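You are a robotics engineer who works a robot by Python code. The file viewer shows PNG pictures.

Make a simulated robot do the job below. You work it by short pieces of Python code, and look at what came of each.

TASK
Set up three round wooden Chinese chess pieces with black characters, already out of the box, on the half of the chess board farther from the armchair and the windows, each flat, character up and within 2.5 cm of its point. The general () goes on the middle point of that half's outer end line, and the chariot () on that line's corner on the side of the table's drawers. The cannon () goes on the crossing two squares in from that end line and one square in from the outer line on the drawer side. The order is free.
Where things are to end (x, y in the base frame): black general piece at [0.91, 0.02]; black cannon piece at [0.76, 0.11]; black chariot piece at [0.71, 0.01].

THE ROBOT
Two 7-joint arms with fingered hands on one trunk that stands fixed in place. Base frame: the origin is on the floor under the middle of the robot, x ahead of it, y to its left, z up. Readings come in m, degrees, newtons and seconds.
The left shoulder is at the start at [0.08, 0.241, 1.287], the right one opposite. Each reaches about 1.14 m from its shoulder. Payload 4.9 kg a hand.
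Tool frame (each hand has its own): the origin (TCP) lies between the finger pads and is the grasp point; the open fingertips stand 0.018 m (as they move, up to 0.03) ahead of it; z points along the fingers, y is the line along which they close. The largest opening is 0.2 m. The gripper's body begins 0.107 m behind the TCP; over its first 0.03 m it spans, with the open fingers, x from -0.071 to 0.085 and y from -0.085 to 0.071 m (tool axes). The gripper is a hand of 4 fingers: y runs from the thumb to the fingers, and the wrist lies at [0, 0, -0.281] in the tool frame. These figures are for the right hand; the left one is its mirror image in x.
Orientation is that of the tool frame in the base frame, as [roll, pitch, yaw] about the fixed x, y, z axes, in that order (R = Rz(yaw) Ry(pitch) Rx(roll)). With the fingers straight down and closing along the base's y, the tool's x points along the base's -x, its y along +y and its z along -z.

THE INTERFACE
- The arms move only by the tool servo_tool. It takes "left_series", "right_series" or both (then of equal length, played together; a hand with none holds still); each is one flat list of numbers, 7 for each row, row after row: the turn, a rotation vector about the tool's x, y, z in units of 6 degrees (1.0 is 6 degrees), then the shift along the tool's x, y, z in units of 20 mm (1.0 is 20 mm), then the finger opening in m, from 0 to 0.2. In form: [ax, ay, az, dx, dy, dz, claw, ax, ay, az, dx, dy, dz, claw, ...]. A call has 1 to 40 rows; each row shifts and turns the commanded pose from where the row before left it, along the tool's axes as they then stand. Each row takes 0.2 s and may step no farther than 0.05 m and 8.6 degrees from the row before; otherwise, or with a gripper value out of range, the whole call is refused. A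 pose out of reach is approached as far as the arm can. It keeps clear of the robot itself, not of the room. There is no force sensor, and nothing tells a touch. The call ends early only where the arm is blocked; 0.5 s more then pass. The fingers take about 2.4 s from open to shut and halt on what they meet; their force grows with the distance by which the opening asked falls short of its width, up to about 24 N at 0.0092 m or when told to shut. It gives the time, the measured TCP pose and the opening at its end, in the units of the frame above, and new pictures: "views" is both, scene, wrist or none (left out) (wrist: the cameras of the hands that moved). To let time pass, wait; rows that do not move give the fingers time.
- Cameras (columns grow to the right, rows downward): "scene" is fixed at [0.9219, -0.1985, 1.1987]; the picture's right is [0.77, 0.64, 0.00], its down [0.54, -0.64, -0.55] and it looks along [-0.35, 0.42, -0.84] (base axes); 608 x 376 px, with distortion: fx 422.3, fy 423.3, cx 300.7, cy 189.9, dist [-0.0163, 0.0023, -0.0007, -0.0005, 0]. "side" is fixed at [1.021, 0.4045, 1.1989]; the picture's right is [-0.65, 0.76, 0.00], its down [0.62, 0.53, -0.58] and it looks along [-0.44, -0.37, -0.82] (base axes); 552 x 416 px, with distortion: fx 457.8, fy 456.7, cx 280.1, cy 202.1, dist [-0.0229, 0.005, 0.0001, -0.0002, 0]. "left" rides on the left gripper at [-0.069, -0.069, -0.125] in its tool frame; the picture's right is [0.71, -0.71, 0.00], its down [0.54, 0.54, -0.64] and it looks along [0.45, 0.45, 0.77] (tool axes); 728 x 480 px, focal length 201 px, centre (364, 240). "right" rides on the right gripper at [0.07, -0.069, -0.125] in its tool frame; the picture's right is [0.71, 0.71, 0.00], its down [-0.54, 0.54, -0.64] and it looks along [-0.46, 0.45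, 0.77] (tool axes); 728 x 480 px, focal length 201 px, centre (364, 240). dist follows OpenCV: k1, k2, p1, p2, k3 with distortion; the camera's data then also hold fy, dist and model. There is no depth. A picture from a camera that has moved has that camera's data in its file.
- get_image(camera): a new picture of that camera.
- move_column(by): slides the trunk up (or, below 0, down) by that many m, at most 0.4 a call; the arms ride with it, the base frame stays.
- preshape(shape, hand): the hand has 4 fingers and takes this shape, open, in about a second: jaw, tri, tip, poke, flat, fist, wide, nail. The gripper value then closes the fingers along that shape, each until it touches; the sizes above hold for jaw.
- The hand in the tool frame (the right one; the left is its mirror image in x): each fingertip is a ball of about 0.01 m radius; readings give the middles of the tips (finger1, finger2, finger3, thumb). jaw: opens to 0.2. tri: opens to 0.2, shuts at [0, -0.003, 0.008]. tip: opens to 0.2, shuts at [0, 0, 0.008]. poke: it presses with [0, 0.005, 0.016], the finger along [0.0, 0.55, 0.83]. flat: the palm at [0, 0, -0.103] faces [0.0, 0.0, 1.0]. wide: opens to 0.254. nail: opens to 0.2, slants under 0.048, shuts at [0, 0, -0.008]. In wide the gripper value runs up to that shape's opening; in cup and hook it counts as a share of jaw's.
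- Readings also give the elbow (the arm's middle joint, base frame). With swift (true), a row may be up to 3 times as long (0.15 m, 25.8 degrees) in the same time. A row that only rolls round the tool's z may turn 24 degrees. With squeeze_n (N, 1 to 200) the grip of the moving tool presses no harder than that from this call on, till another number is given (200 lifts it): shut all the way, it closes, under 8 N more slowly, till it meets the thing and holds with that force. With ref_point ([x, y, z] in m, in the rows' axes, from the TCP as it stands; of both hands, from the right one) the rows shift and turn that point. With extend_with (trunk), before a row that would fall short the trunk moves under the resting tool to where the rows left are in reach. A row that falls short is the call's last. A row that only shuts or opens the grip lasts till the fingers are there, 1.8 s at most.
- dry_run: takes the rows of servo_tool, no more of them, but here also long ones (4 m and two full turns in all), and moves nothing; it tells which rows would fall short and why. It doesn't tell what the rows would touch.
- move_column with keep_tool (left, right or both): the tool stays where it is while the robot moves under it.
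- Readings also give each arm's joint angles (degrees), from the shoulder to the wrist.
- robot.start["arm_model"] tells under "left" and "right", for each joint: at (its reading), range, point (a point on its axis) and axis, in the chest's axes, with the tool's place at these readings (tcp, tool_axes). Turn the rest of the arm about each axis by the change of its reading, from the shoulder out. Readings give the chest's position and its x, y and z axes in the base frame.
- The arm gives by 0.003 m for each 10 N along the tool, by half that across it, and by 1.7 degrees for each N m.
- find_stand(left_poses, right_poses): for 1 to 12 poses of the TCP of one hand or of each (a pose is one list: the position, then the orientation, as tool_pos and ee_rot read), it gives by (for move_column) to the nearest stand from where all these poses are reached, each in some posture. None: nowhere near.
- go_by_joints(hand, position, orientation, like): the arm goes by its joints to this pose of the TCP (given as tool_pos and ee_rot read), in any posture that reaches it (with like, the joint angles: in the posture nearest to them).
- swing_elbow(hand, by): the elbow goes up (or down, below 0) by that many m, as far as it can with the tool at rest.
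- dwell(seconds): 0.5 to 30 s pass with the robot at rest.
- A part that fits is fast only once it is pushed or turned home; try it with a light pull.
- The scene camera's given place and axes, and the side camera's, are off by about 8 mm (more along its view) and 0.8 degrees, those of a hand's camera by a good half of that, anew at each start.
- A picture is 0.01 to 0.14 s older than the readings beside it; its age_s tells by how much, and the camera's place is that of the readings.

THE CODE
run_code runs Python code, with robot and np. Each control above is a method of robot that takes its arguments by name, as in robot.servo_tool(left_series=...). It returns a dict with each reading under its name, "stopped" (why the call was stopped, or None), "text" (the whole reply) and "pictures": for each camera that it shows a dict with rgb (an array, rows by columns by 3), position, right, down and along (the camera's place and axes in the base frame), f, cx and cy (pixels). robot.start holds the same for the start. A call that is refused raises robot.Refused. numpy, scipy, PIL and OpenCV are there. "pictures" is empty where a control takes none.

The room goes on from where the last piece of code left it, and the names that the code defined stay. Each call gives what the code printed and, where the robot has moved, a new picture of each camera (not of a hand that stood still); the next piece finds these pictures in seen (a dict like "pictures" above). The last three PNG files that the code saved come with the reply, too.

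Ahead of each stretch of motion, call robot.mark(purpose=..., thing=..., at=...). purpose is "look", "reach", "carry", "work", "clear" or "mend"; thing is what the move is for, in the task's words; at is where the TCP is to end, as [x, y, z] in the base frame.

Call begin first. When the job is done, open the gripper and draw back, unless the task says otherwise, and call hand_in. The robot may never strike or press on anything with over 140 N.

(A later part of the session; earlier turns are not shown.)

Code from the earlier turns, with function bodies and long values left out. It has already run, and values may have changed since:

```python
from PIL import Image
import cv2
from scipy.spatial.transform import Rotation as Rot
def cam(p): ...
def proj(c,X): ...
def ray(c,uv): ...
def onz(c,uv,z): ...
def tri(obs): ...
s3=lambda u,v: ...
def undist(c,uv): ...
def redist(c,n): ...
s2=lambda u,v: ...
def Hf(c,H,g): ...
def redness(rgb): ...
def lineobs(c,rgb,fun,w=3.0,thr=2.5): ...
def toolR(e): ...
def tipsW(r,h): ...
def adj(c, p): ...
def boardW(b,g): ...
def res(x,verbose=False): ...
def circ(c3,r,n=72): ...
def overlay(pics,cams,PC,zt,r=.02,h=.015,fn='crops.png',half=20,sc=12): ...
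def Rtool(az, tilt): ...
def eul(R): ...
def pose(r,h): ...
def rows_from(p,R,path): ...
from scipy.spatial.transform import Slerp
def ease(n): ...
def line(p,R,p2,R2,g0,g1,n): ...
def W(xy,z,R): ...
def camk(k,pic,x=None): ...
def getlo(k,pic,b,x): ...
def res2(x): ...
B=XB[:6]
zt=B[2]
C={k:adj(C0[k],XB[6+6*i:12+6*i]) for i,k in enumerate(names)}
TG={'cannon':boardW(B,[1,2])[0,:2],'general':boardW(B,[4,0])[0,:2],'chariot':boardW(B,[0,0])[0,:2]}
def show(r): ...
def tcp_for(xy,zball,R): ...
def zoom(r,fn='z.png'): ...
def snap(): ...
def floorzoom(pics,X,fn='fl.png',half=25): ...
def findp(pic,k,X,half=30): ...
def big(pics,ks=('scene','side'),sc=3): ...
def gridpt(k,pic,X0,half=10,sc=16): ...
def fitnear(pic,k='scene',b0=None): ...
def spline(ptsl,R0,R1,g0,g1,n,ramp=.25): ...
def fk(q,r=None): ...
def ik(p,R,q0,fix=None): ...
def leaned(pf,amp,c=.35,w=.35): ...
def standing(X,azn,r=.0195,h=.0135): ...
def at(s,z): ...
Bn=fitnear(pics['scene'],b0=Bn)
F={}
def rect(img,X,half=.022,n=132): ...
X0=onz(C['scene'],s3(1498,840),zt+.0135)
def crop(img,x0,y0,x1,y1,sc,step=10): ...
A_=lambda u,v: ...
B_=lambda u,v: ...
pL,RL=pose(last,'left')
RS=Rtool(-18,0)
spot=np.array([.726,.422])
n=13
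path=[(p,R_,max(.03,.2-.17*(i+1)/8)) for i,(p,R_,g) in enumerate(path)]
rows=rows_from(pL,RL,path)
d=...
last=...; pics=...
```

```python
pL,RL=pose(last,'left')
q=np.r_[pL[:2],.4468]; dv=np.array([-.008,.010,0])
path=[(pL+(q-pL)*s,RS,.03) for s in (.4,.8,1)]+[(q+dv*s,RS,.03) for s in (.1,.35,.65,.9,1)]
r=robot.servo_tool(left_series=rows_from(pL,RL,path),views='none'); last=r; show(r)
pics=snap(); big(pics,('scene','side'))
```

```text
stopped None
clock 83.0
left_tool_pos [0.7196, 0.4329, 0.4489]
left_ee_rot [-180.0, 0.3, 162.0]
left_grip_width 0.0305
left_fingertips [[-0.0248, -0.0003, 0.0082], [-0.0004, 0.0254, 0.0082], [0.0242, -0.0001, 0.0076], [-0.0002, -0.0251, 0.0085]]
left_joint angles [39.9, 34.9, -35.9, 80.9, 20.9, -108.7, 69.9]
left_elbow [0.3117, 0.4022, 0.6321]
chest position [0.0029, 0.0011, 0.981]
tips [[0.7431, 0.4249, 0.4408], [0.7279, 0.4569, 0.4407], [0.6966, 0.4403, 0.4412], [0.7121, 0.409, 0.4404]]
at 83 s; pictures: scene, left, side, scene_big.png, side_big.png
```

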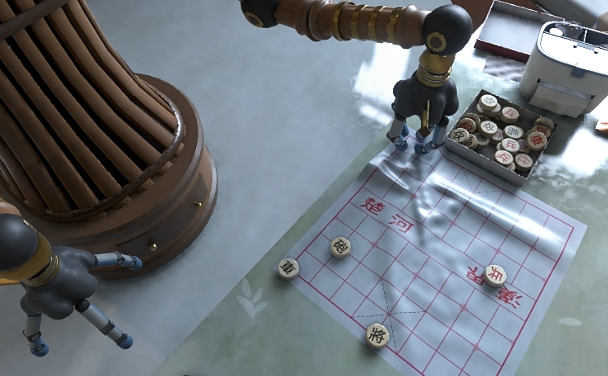

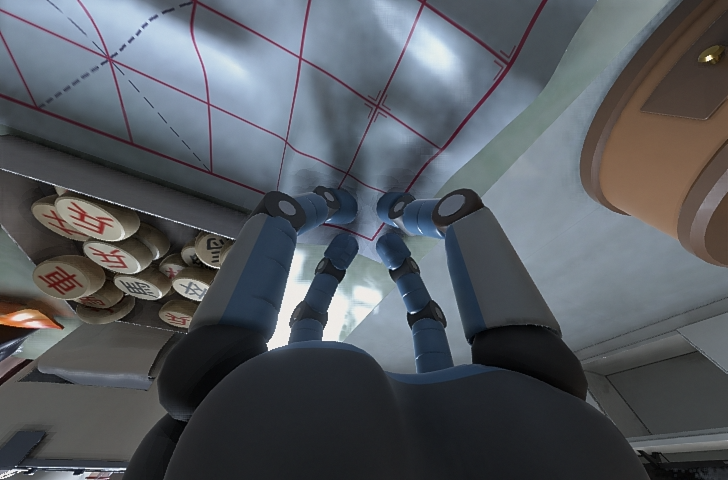

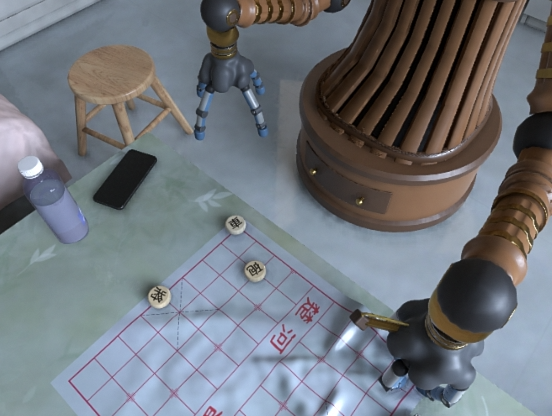

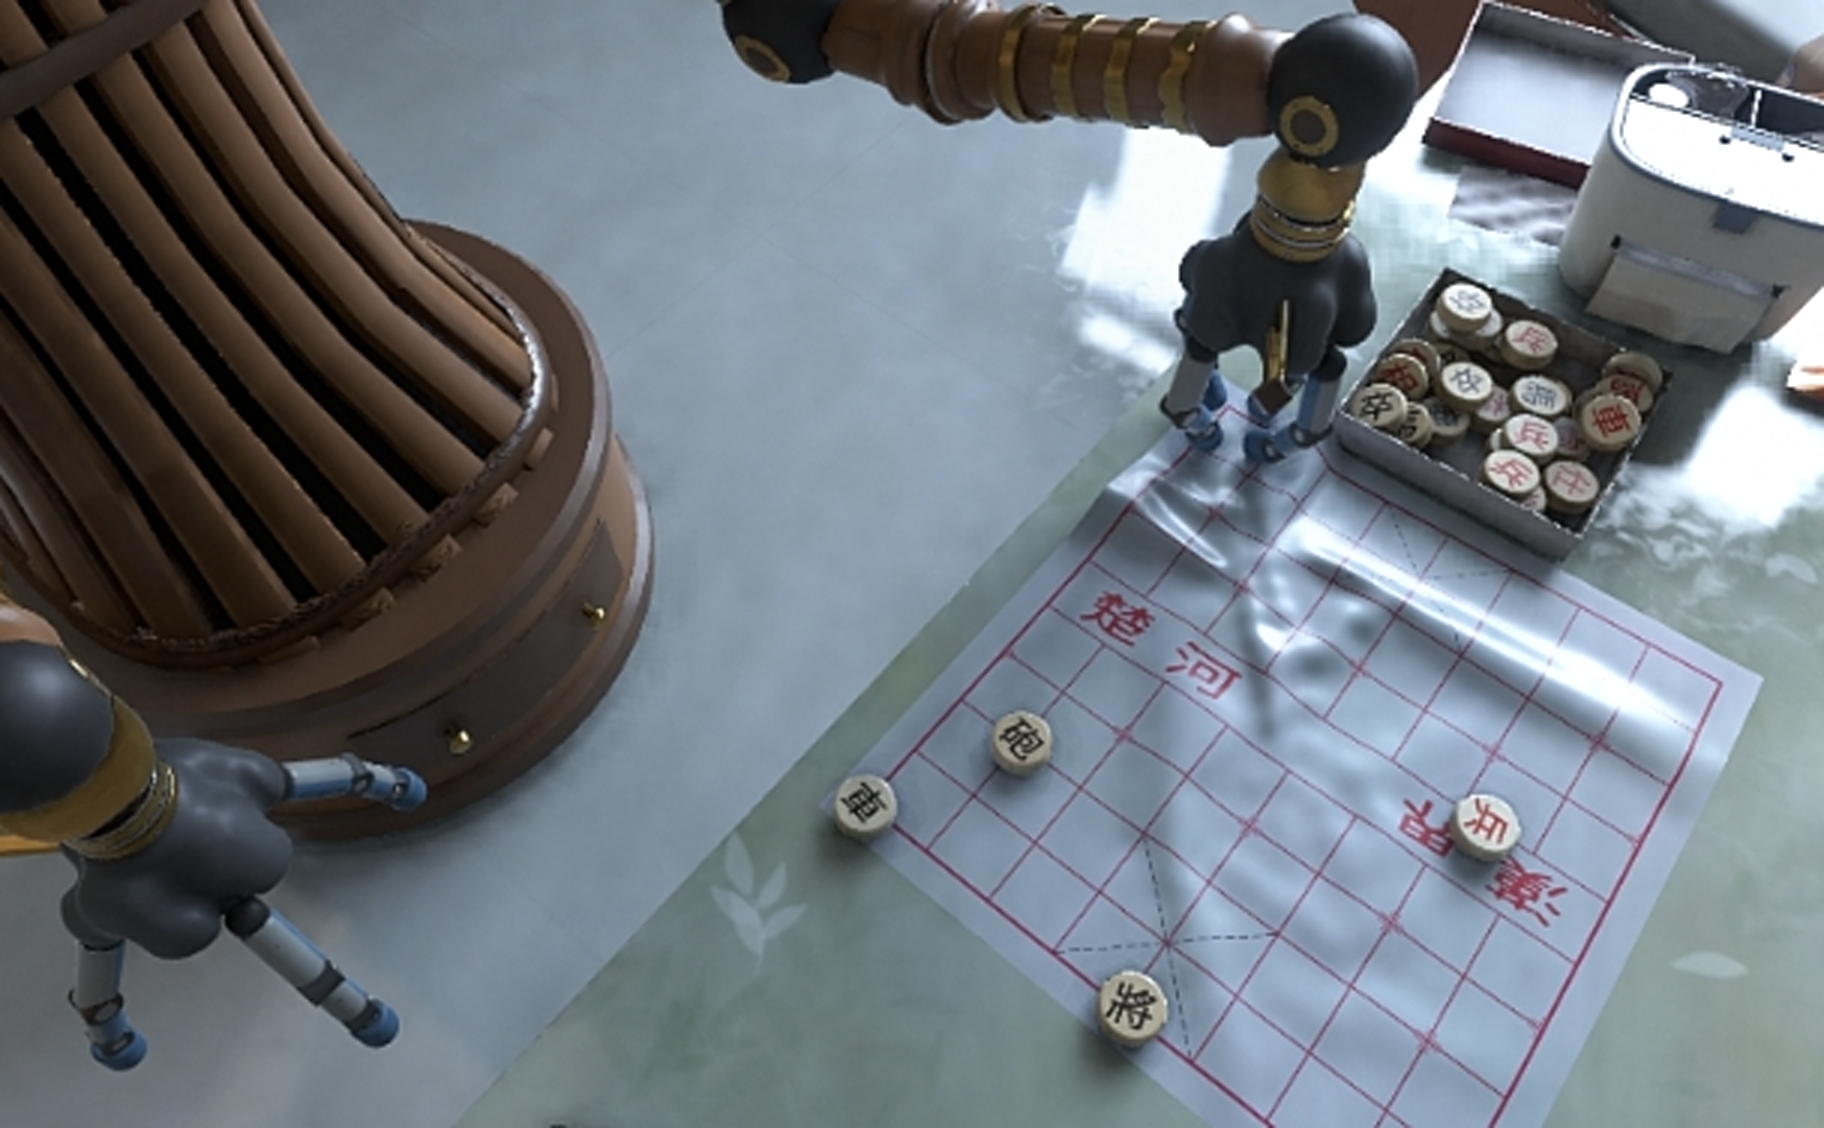

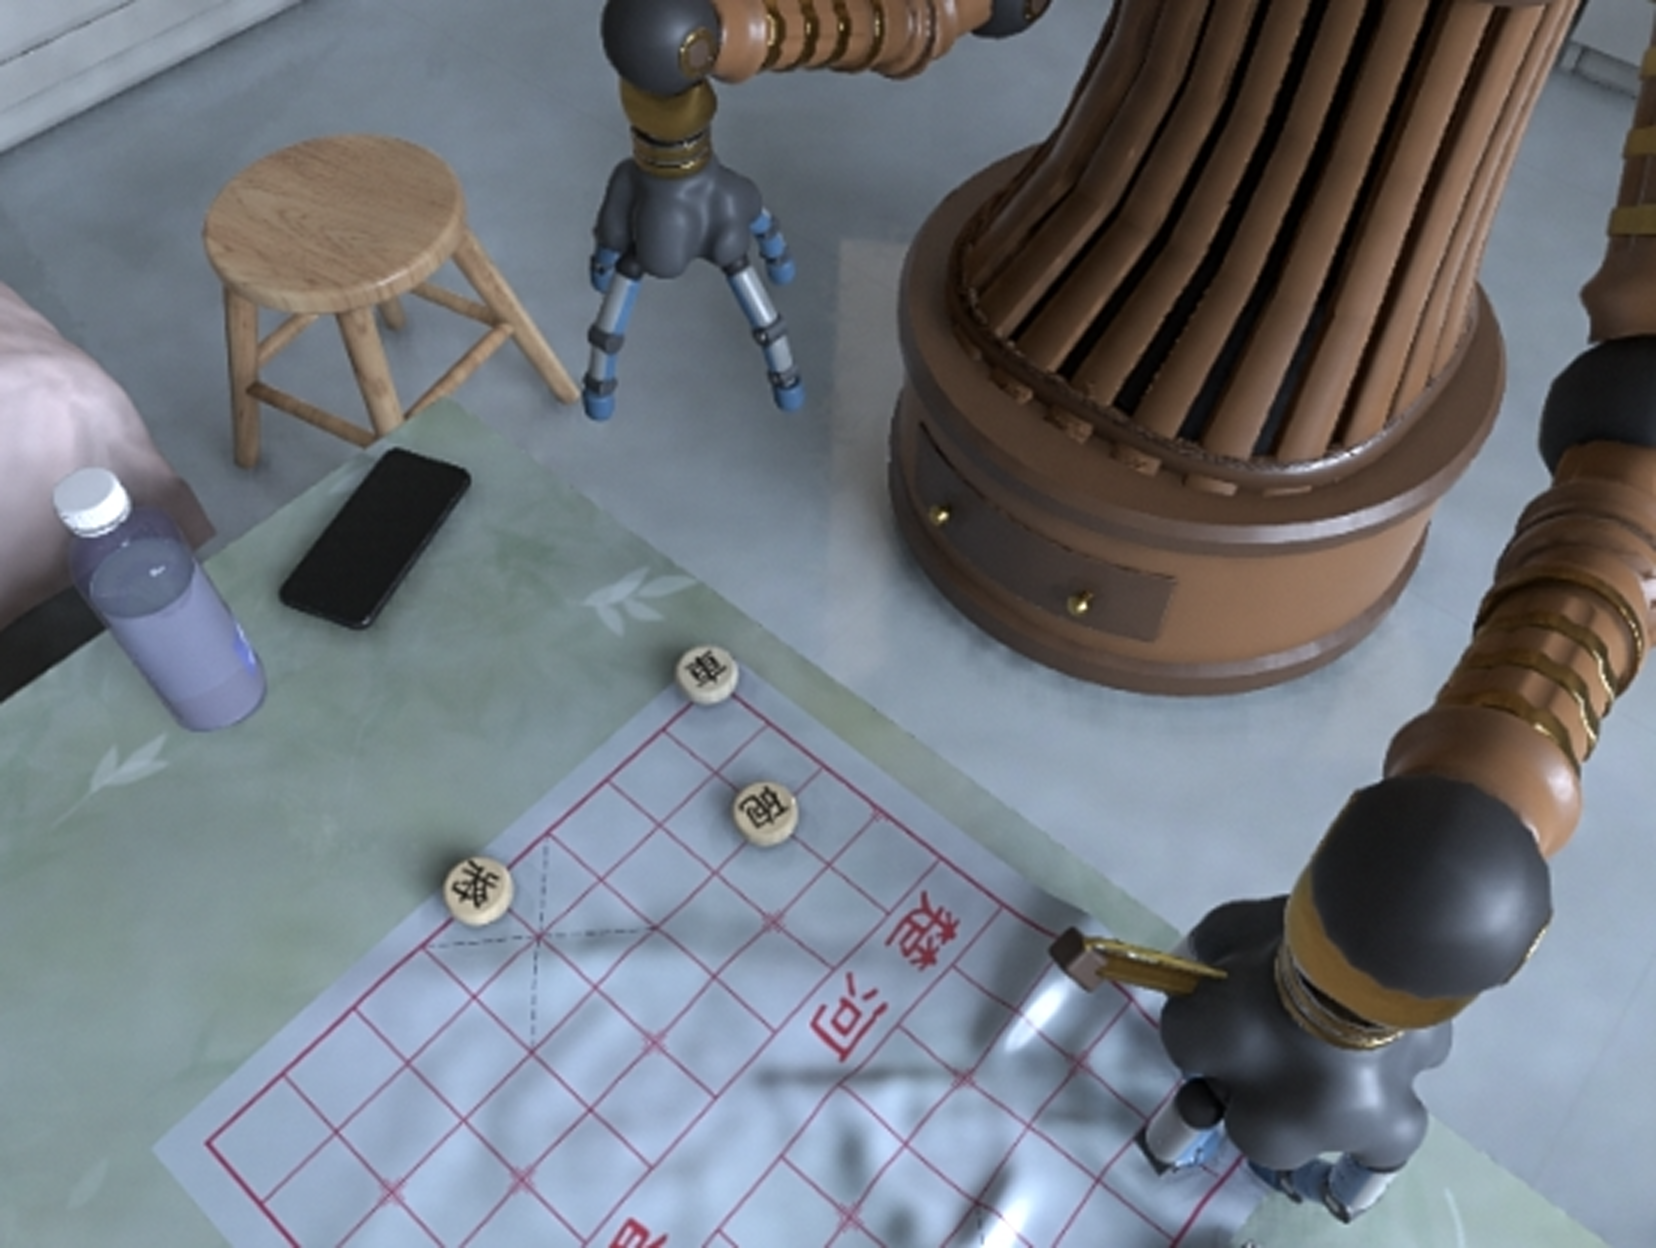

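```python
fin={'general':((1132,1005),(479,887),[.91,.02]),'chariot':((866,804),(707,672),[.71,.01]),'cannon':((1022,739),(766,810),[.76,.11])}
b0=Bn.copy(); b0[:2]+=[-.002,.007]
Bn=fitnear(pics['scene'],b0=b0); now=dict(zip(['chariot','general','cannon'],boardW(Bn,[[0,0],[4,0],[1,2]])[:,:2]))
for n,(a,b,t) in fin.items():
    X,e=tri([(C['scene'],s3(*a)),(C['side'],s3(*b))]); F[n]=X[:2]
    print(n,X.round(4),'to given',round(np.linalg.norm(X[:2]-t)*1e3,1),'to first place of crossing',round(np.linalg.norm(X[:2]-TG[n])*1e3,1),'to crossing now',round(np.linalg.norm(X[:2]-now[n])*1e3,1))
print('red',np.linalg.norm(onz(C['scene'],s3(1486,823),zt+.0135)-X0))
```

```text
scene 29 0.33
general [0.9019 0.0234 0.4417] to given 8.8 to first place of crossing 11.7 to crossing now 5.2
chariot [0.7033 0.02   0.4415] to given 12.0 to first place of crossing 10.6 to crossing now 5.1
cannon [0.7527 0.1178 0.4417] to given 10.6 to first place of crossing 11.2 to crossing now 3.0
red 0.012023963299690474
at 83 s; pictures: none, as the robot has not moved
```

```python
pL,RL=pose(last,'left')
end=np.array([.58,.40,.555]); az=np.arctan2(end[1]-.24,end[0]-.08)
Re=Rot.from_rotvec(np.array([np.sin(az),-np.cos(az),0])*np.radians(27)).as_matrix()@RL
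up_=[(pL+[0,0,d],RL,.03) for d in (.004,.012,.023)]
p1=up_[-1][0]; n=10; sl=Slerp([0,1],Rot.from_matrix([RL,Re])); path=list(up_)
for i,s in enumerate(ease(n)):
    sz=np.sin(np.pi/2*(i+1)/n)
    path.append((np.r_[p1[:2]+(end-p1)[:2]*s,p1[2]+(end[2]-p1[2])*sz],sl(min(s,1)).as_matrix(),.03+.17*min(1,(i+1)/8)))
print(np.round([min((p+R_@np.array(v))[2] for v in [[g/2+.01,0,.008],[-g/2-.01,0,.008],[0,g/2+.01,.008],[0,-g/2-.01,.008]]) for p,R_,g in path],3))
rows=rows_from(pL,RL,path)
d=robot.dry_run(left_series=rows); print(d['text'])
if 'every row is in reach' in d['text']:
    robot.mark(purpose="clear",thing="chess board",at=[float(x) for x in end])
    r=robot.servo_tool(left_series=rows,views='none'); last=r; show(r)
pics=snap(); big(pics,('scene','side'))
overlay(pics,{k:C[k] for k in ['scene','side']},F,zt,r=.0195,h=.0135)
```

```text
[0.445 0.453 0.464 0.476 0.488 0.497 0.504 0.508 0.509 0.509 0.506 0.507
 0.507]
every row is in reach
left fingertips at the last pose, as now bent (base frame): [[0.604, 0.392, 0.557], [0.588, 0.424, 0.554], [0.561, 0.409, 0.538], [0.576, 0.377, 0.541]]
stopped None
clock 86.5
left_tool_pos [0.579, 0.4004, 0.5546]
left_ee_rot [163.5, 21.8, 158.9]
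left_grip_width 0.1544
left_fingertips [[-0.0902, 0.0005, 0.0093], [-0.0003, 0.0896, 0.0078], [0.0903, -0.0001, 0.0076], [-0.0002, -0.0916, 0.0076]]
left_joint angles [56.8, 5.9, -40.9, 131.2, 2.9, -108.4, 58.5]
left_elbow [0.1467, 0.2925, 0.5421]
chest position [0.0027, 0.0015, 0.9831]
tips [[0.6613, 0.372, 0.5799], [0.6048, 0.4849, 0.5714], [0.5041, 0.4315, 0.5143], [0.5599, 0.316, 0.5238]]
at 87 s; pictures: scene, left, side, scene_big.png, side_big.png, crops.png
```

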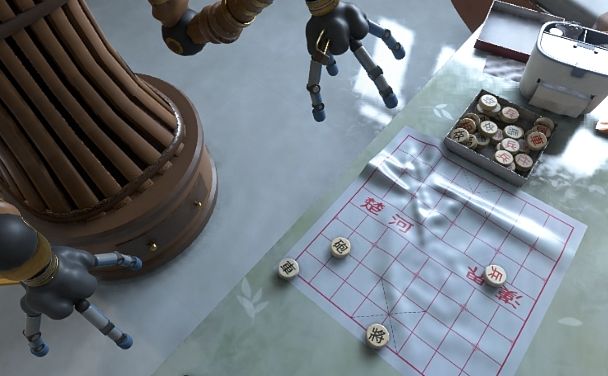

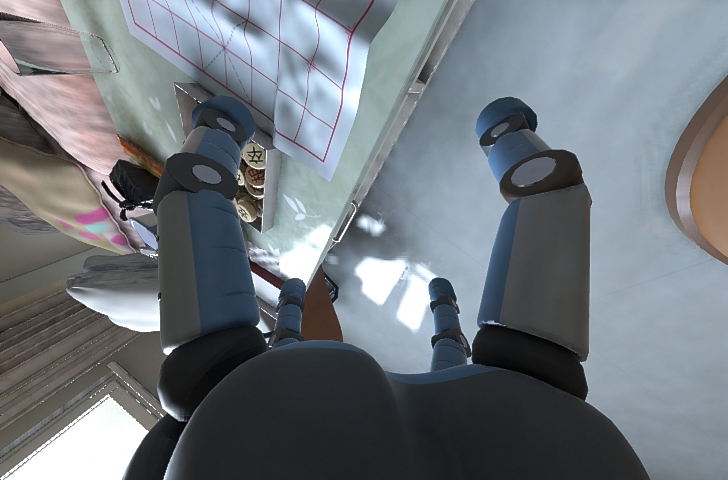

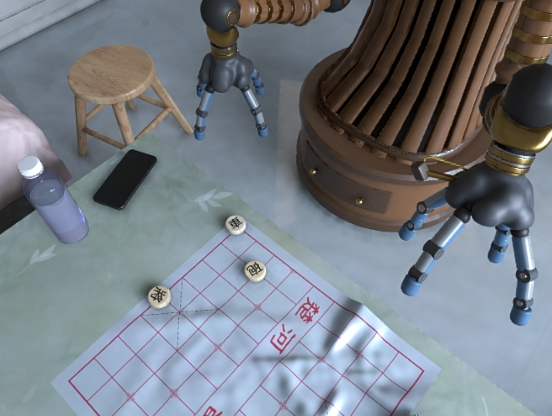

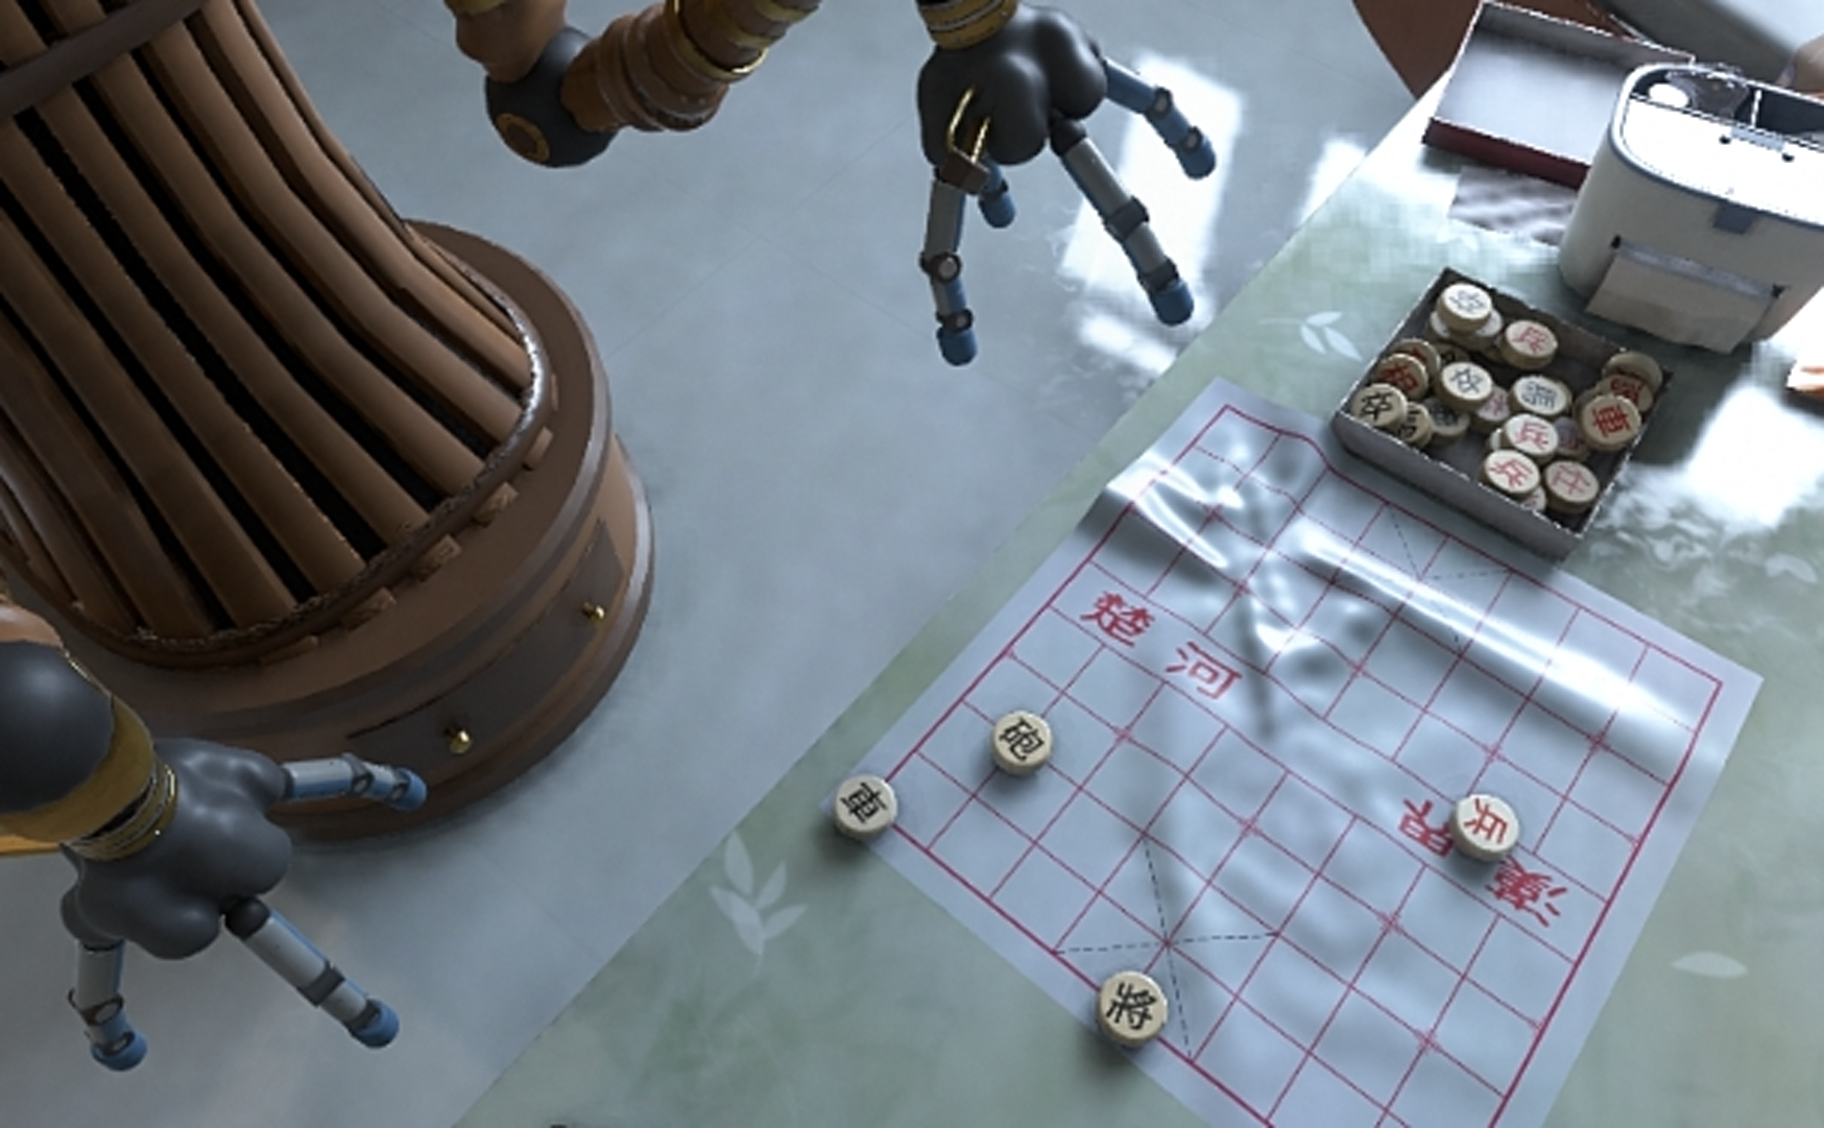

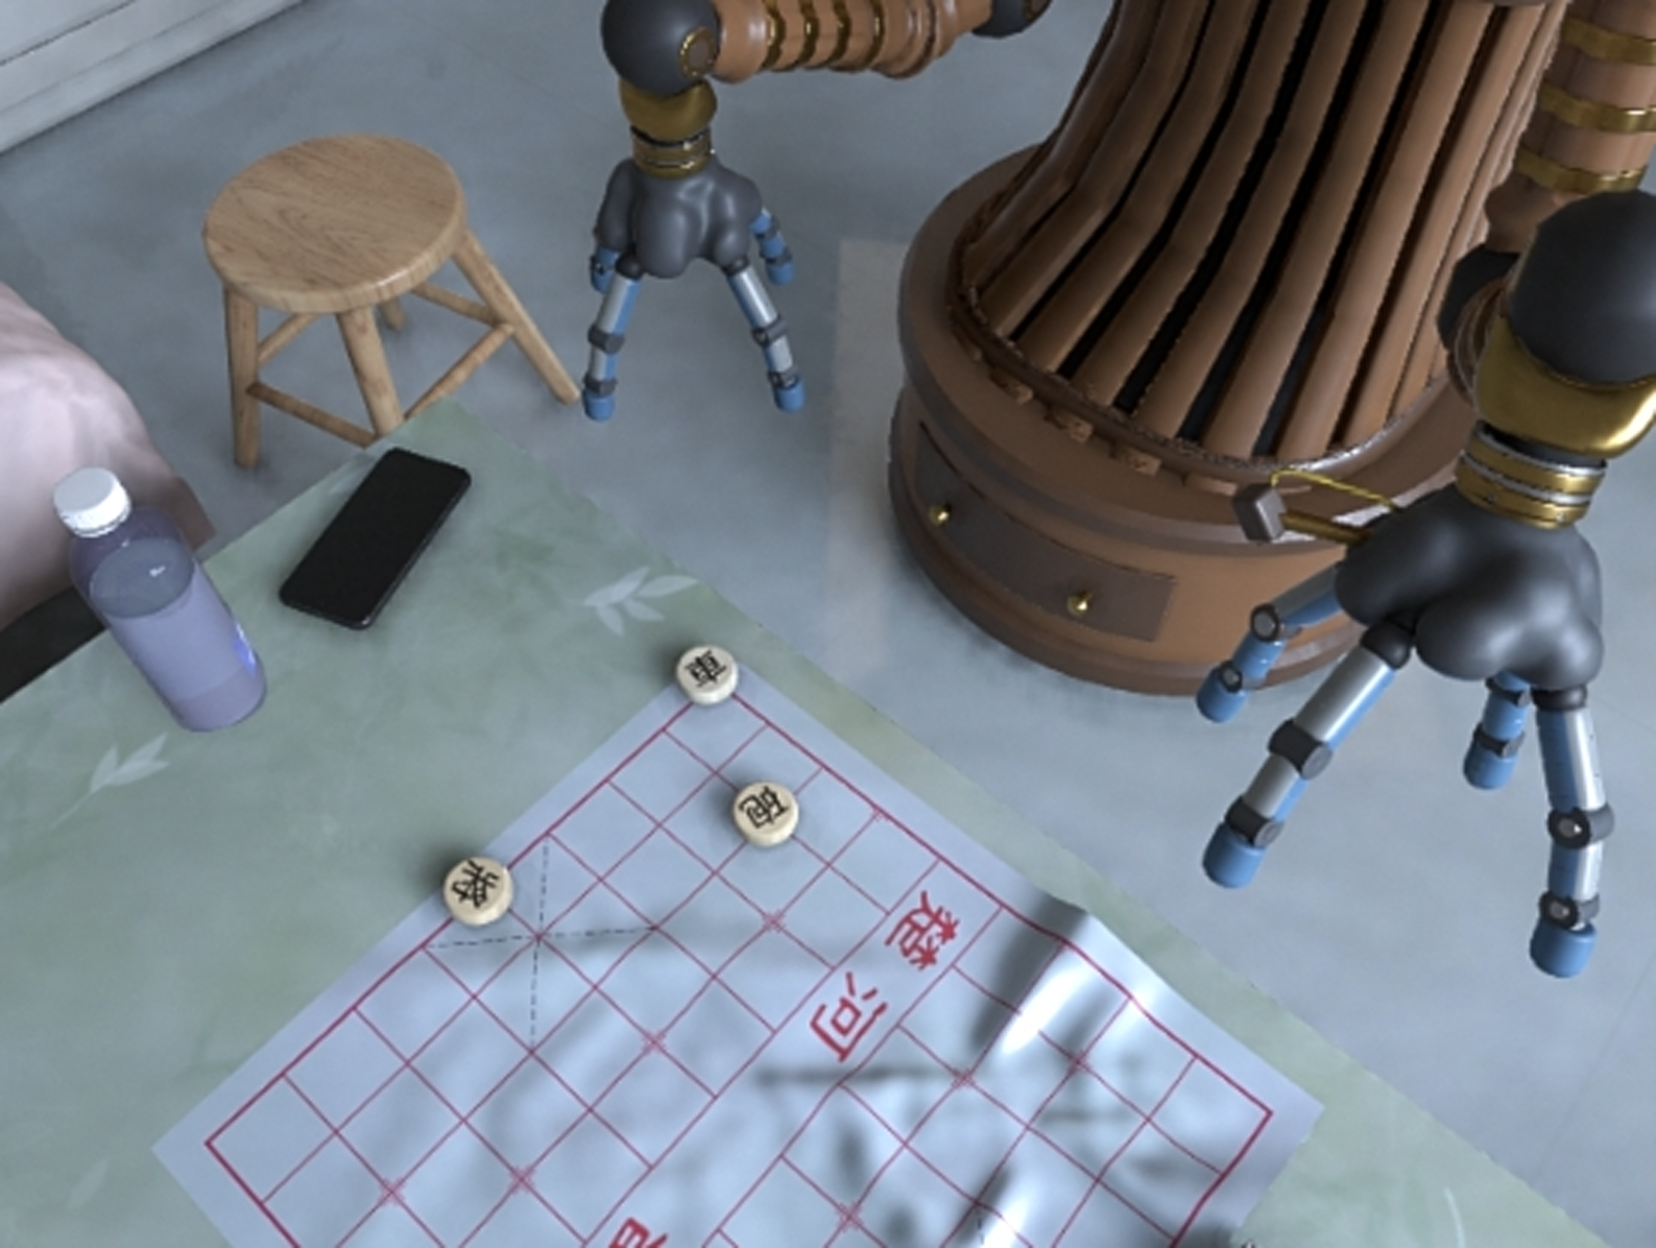

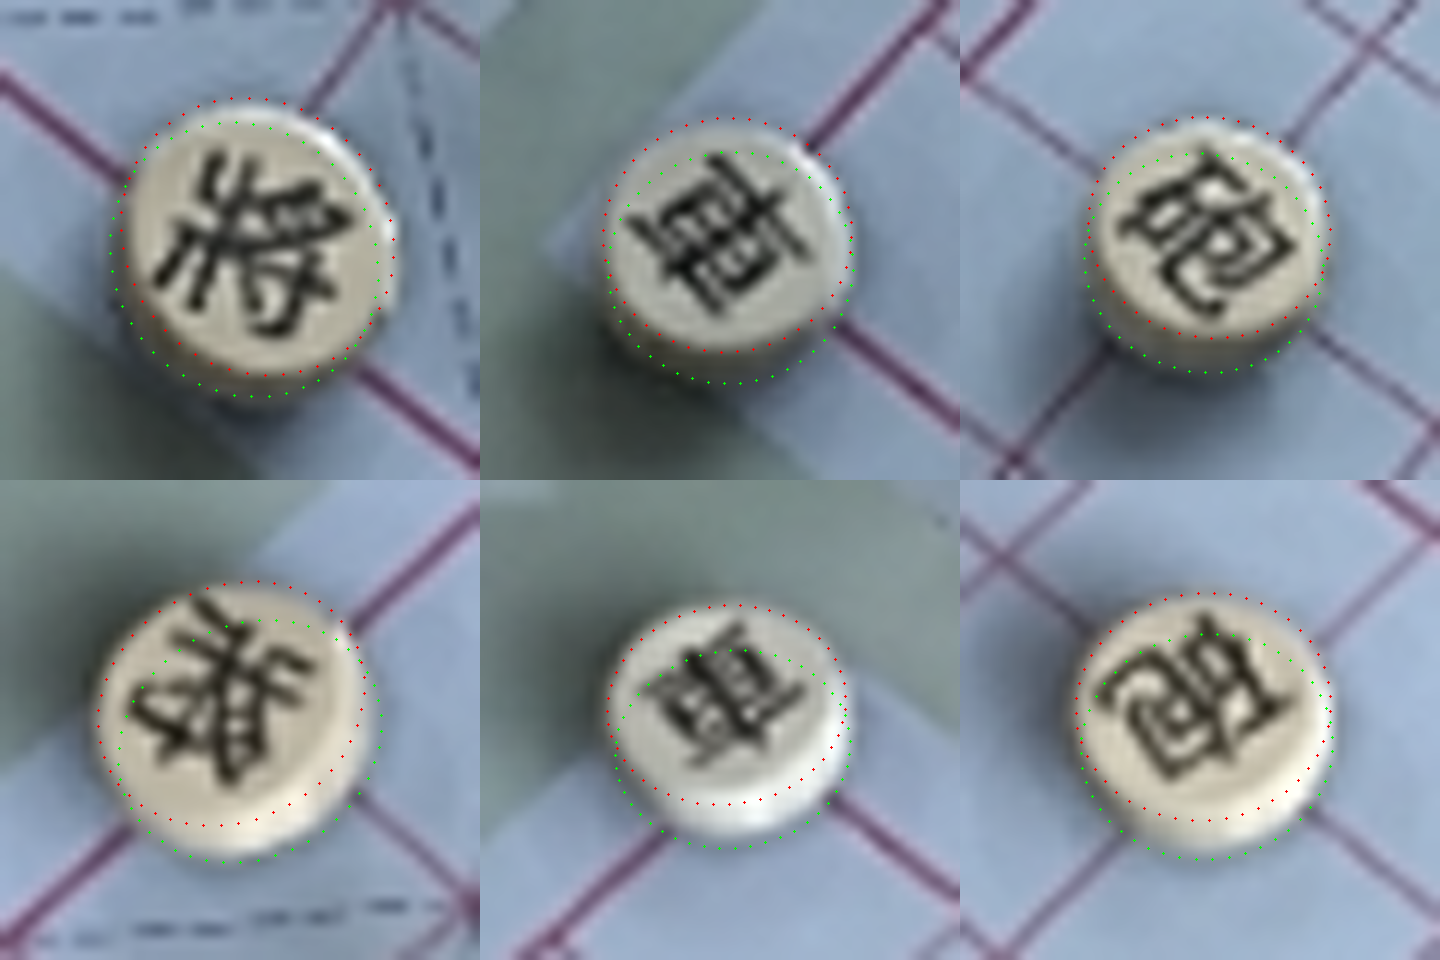

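Request:
hand_in()

```text
Handed in.
```

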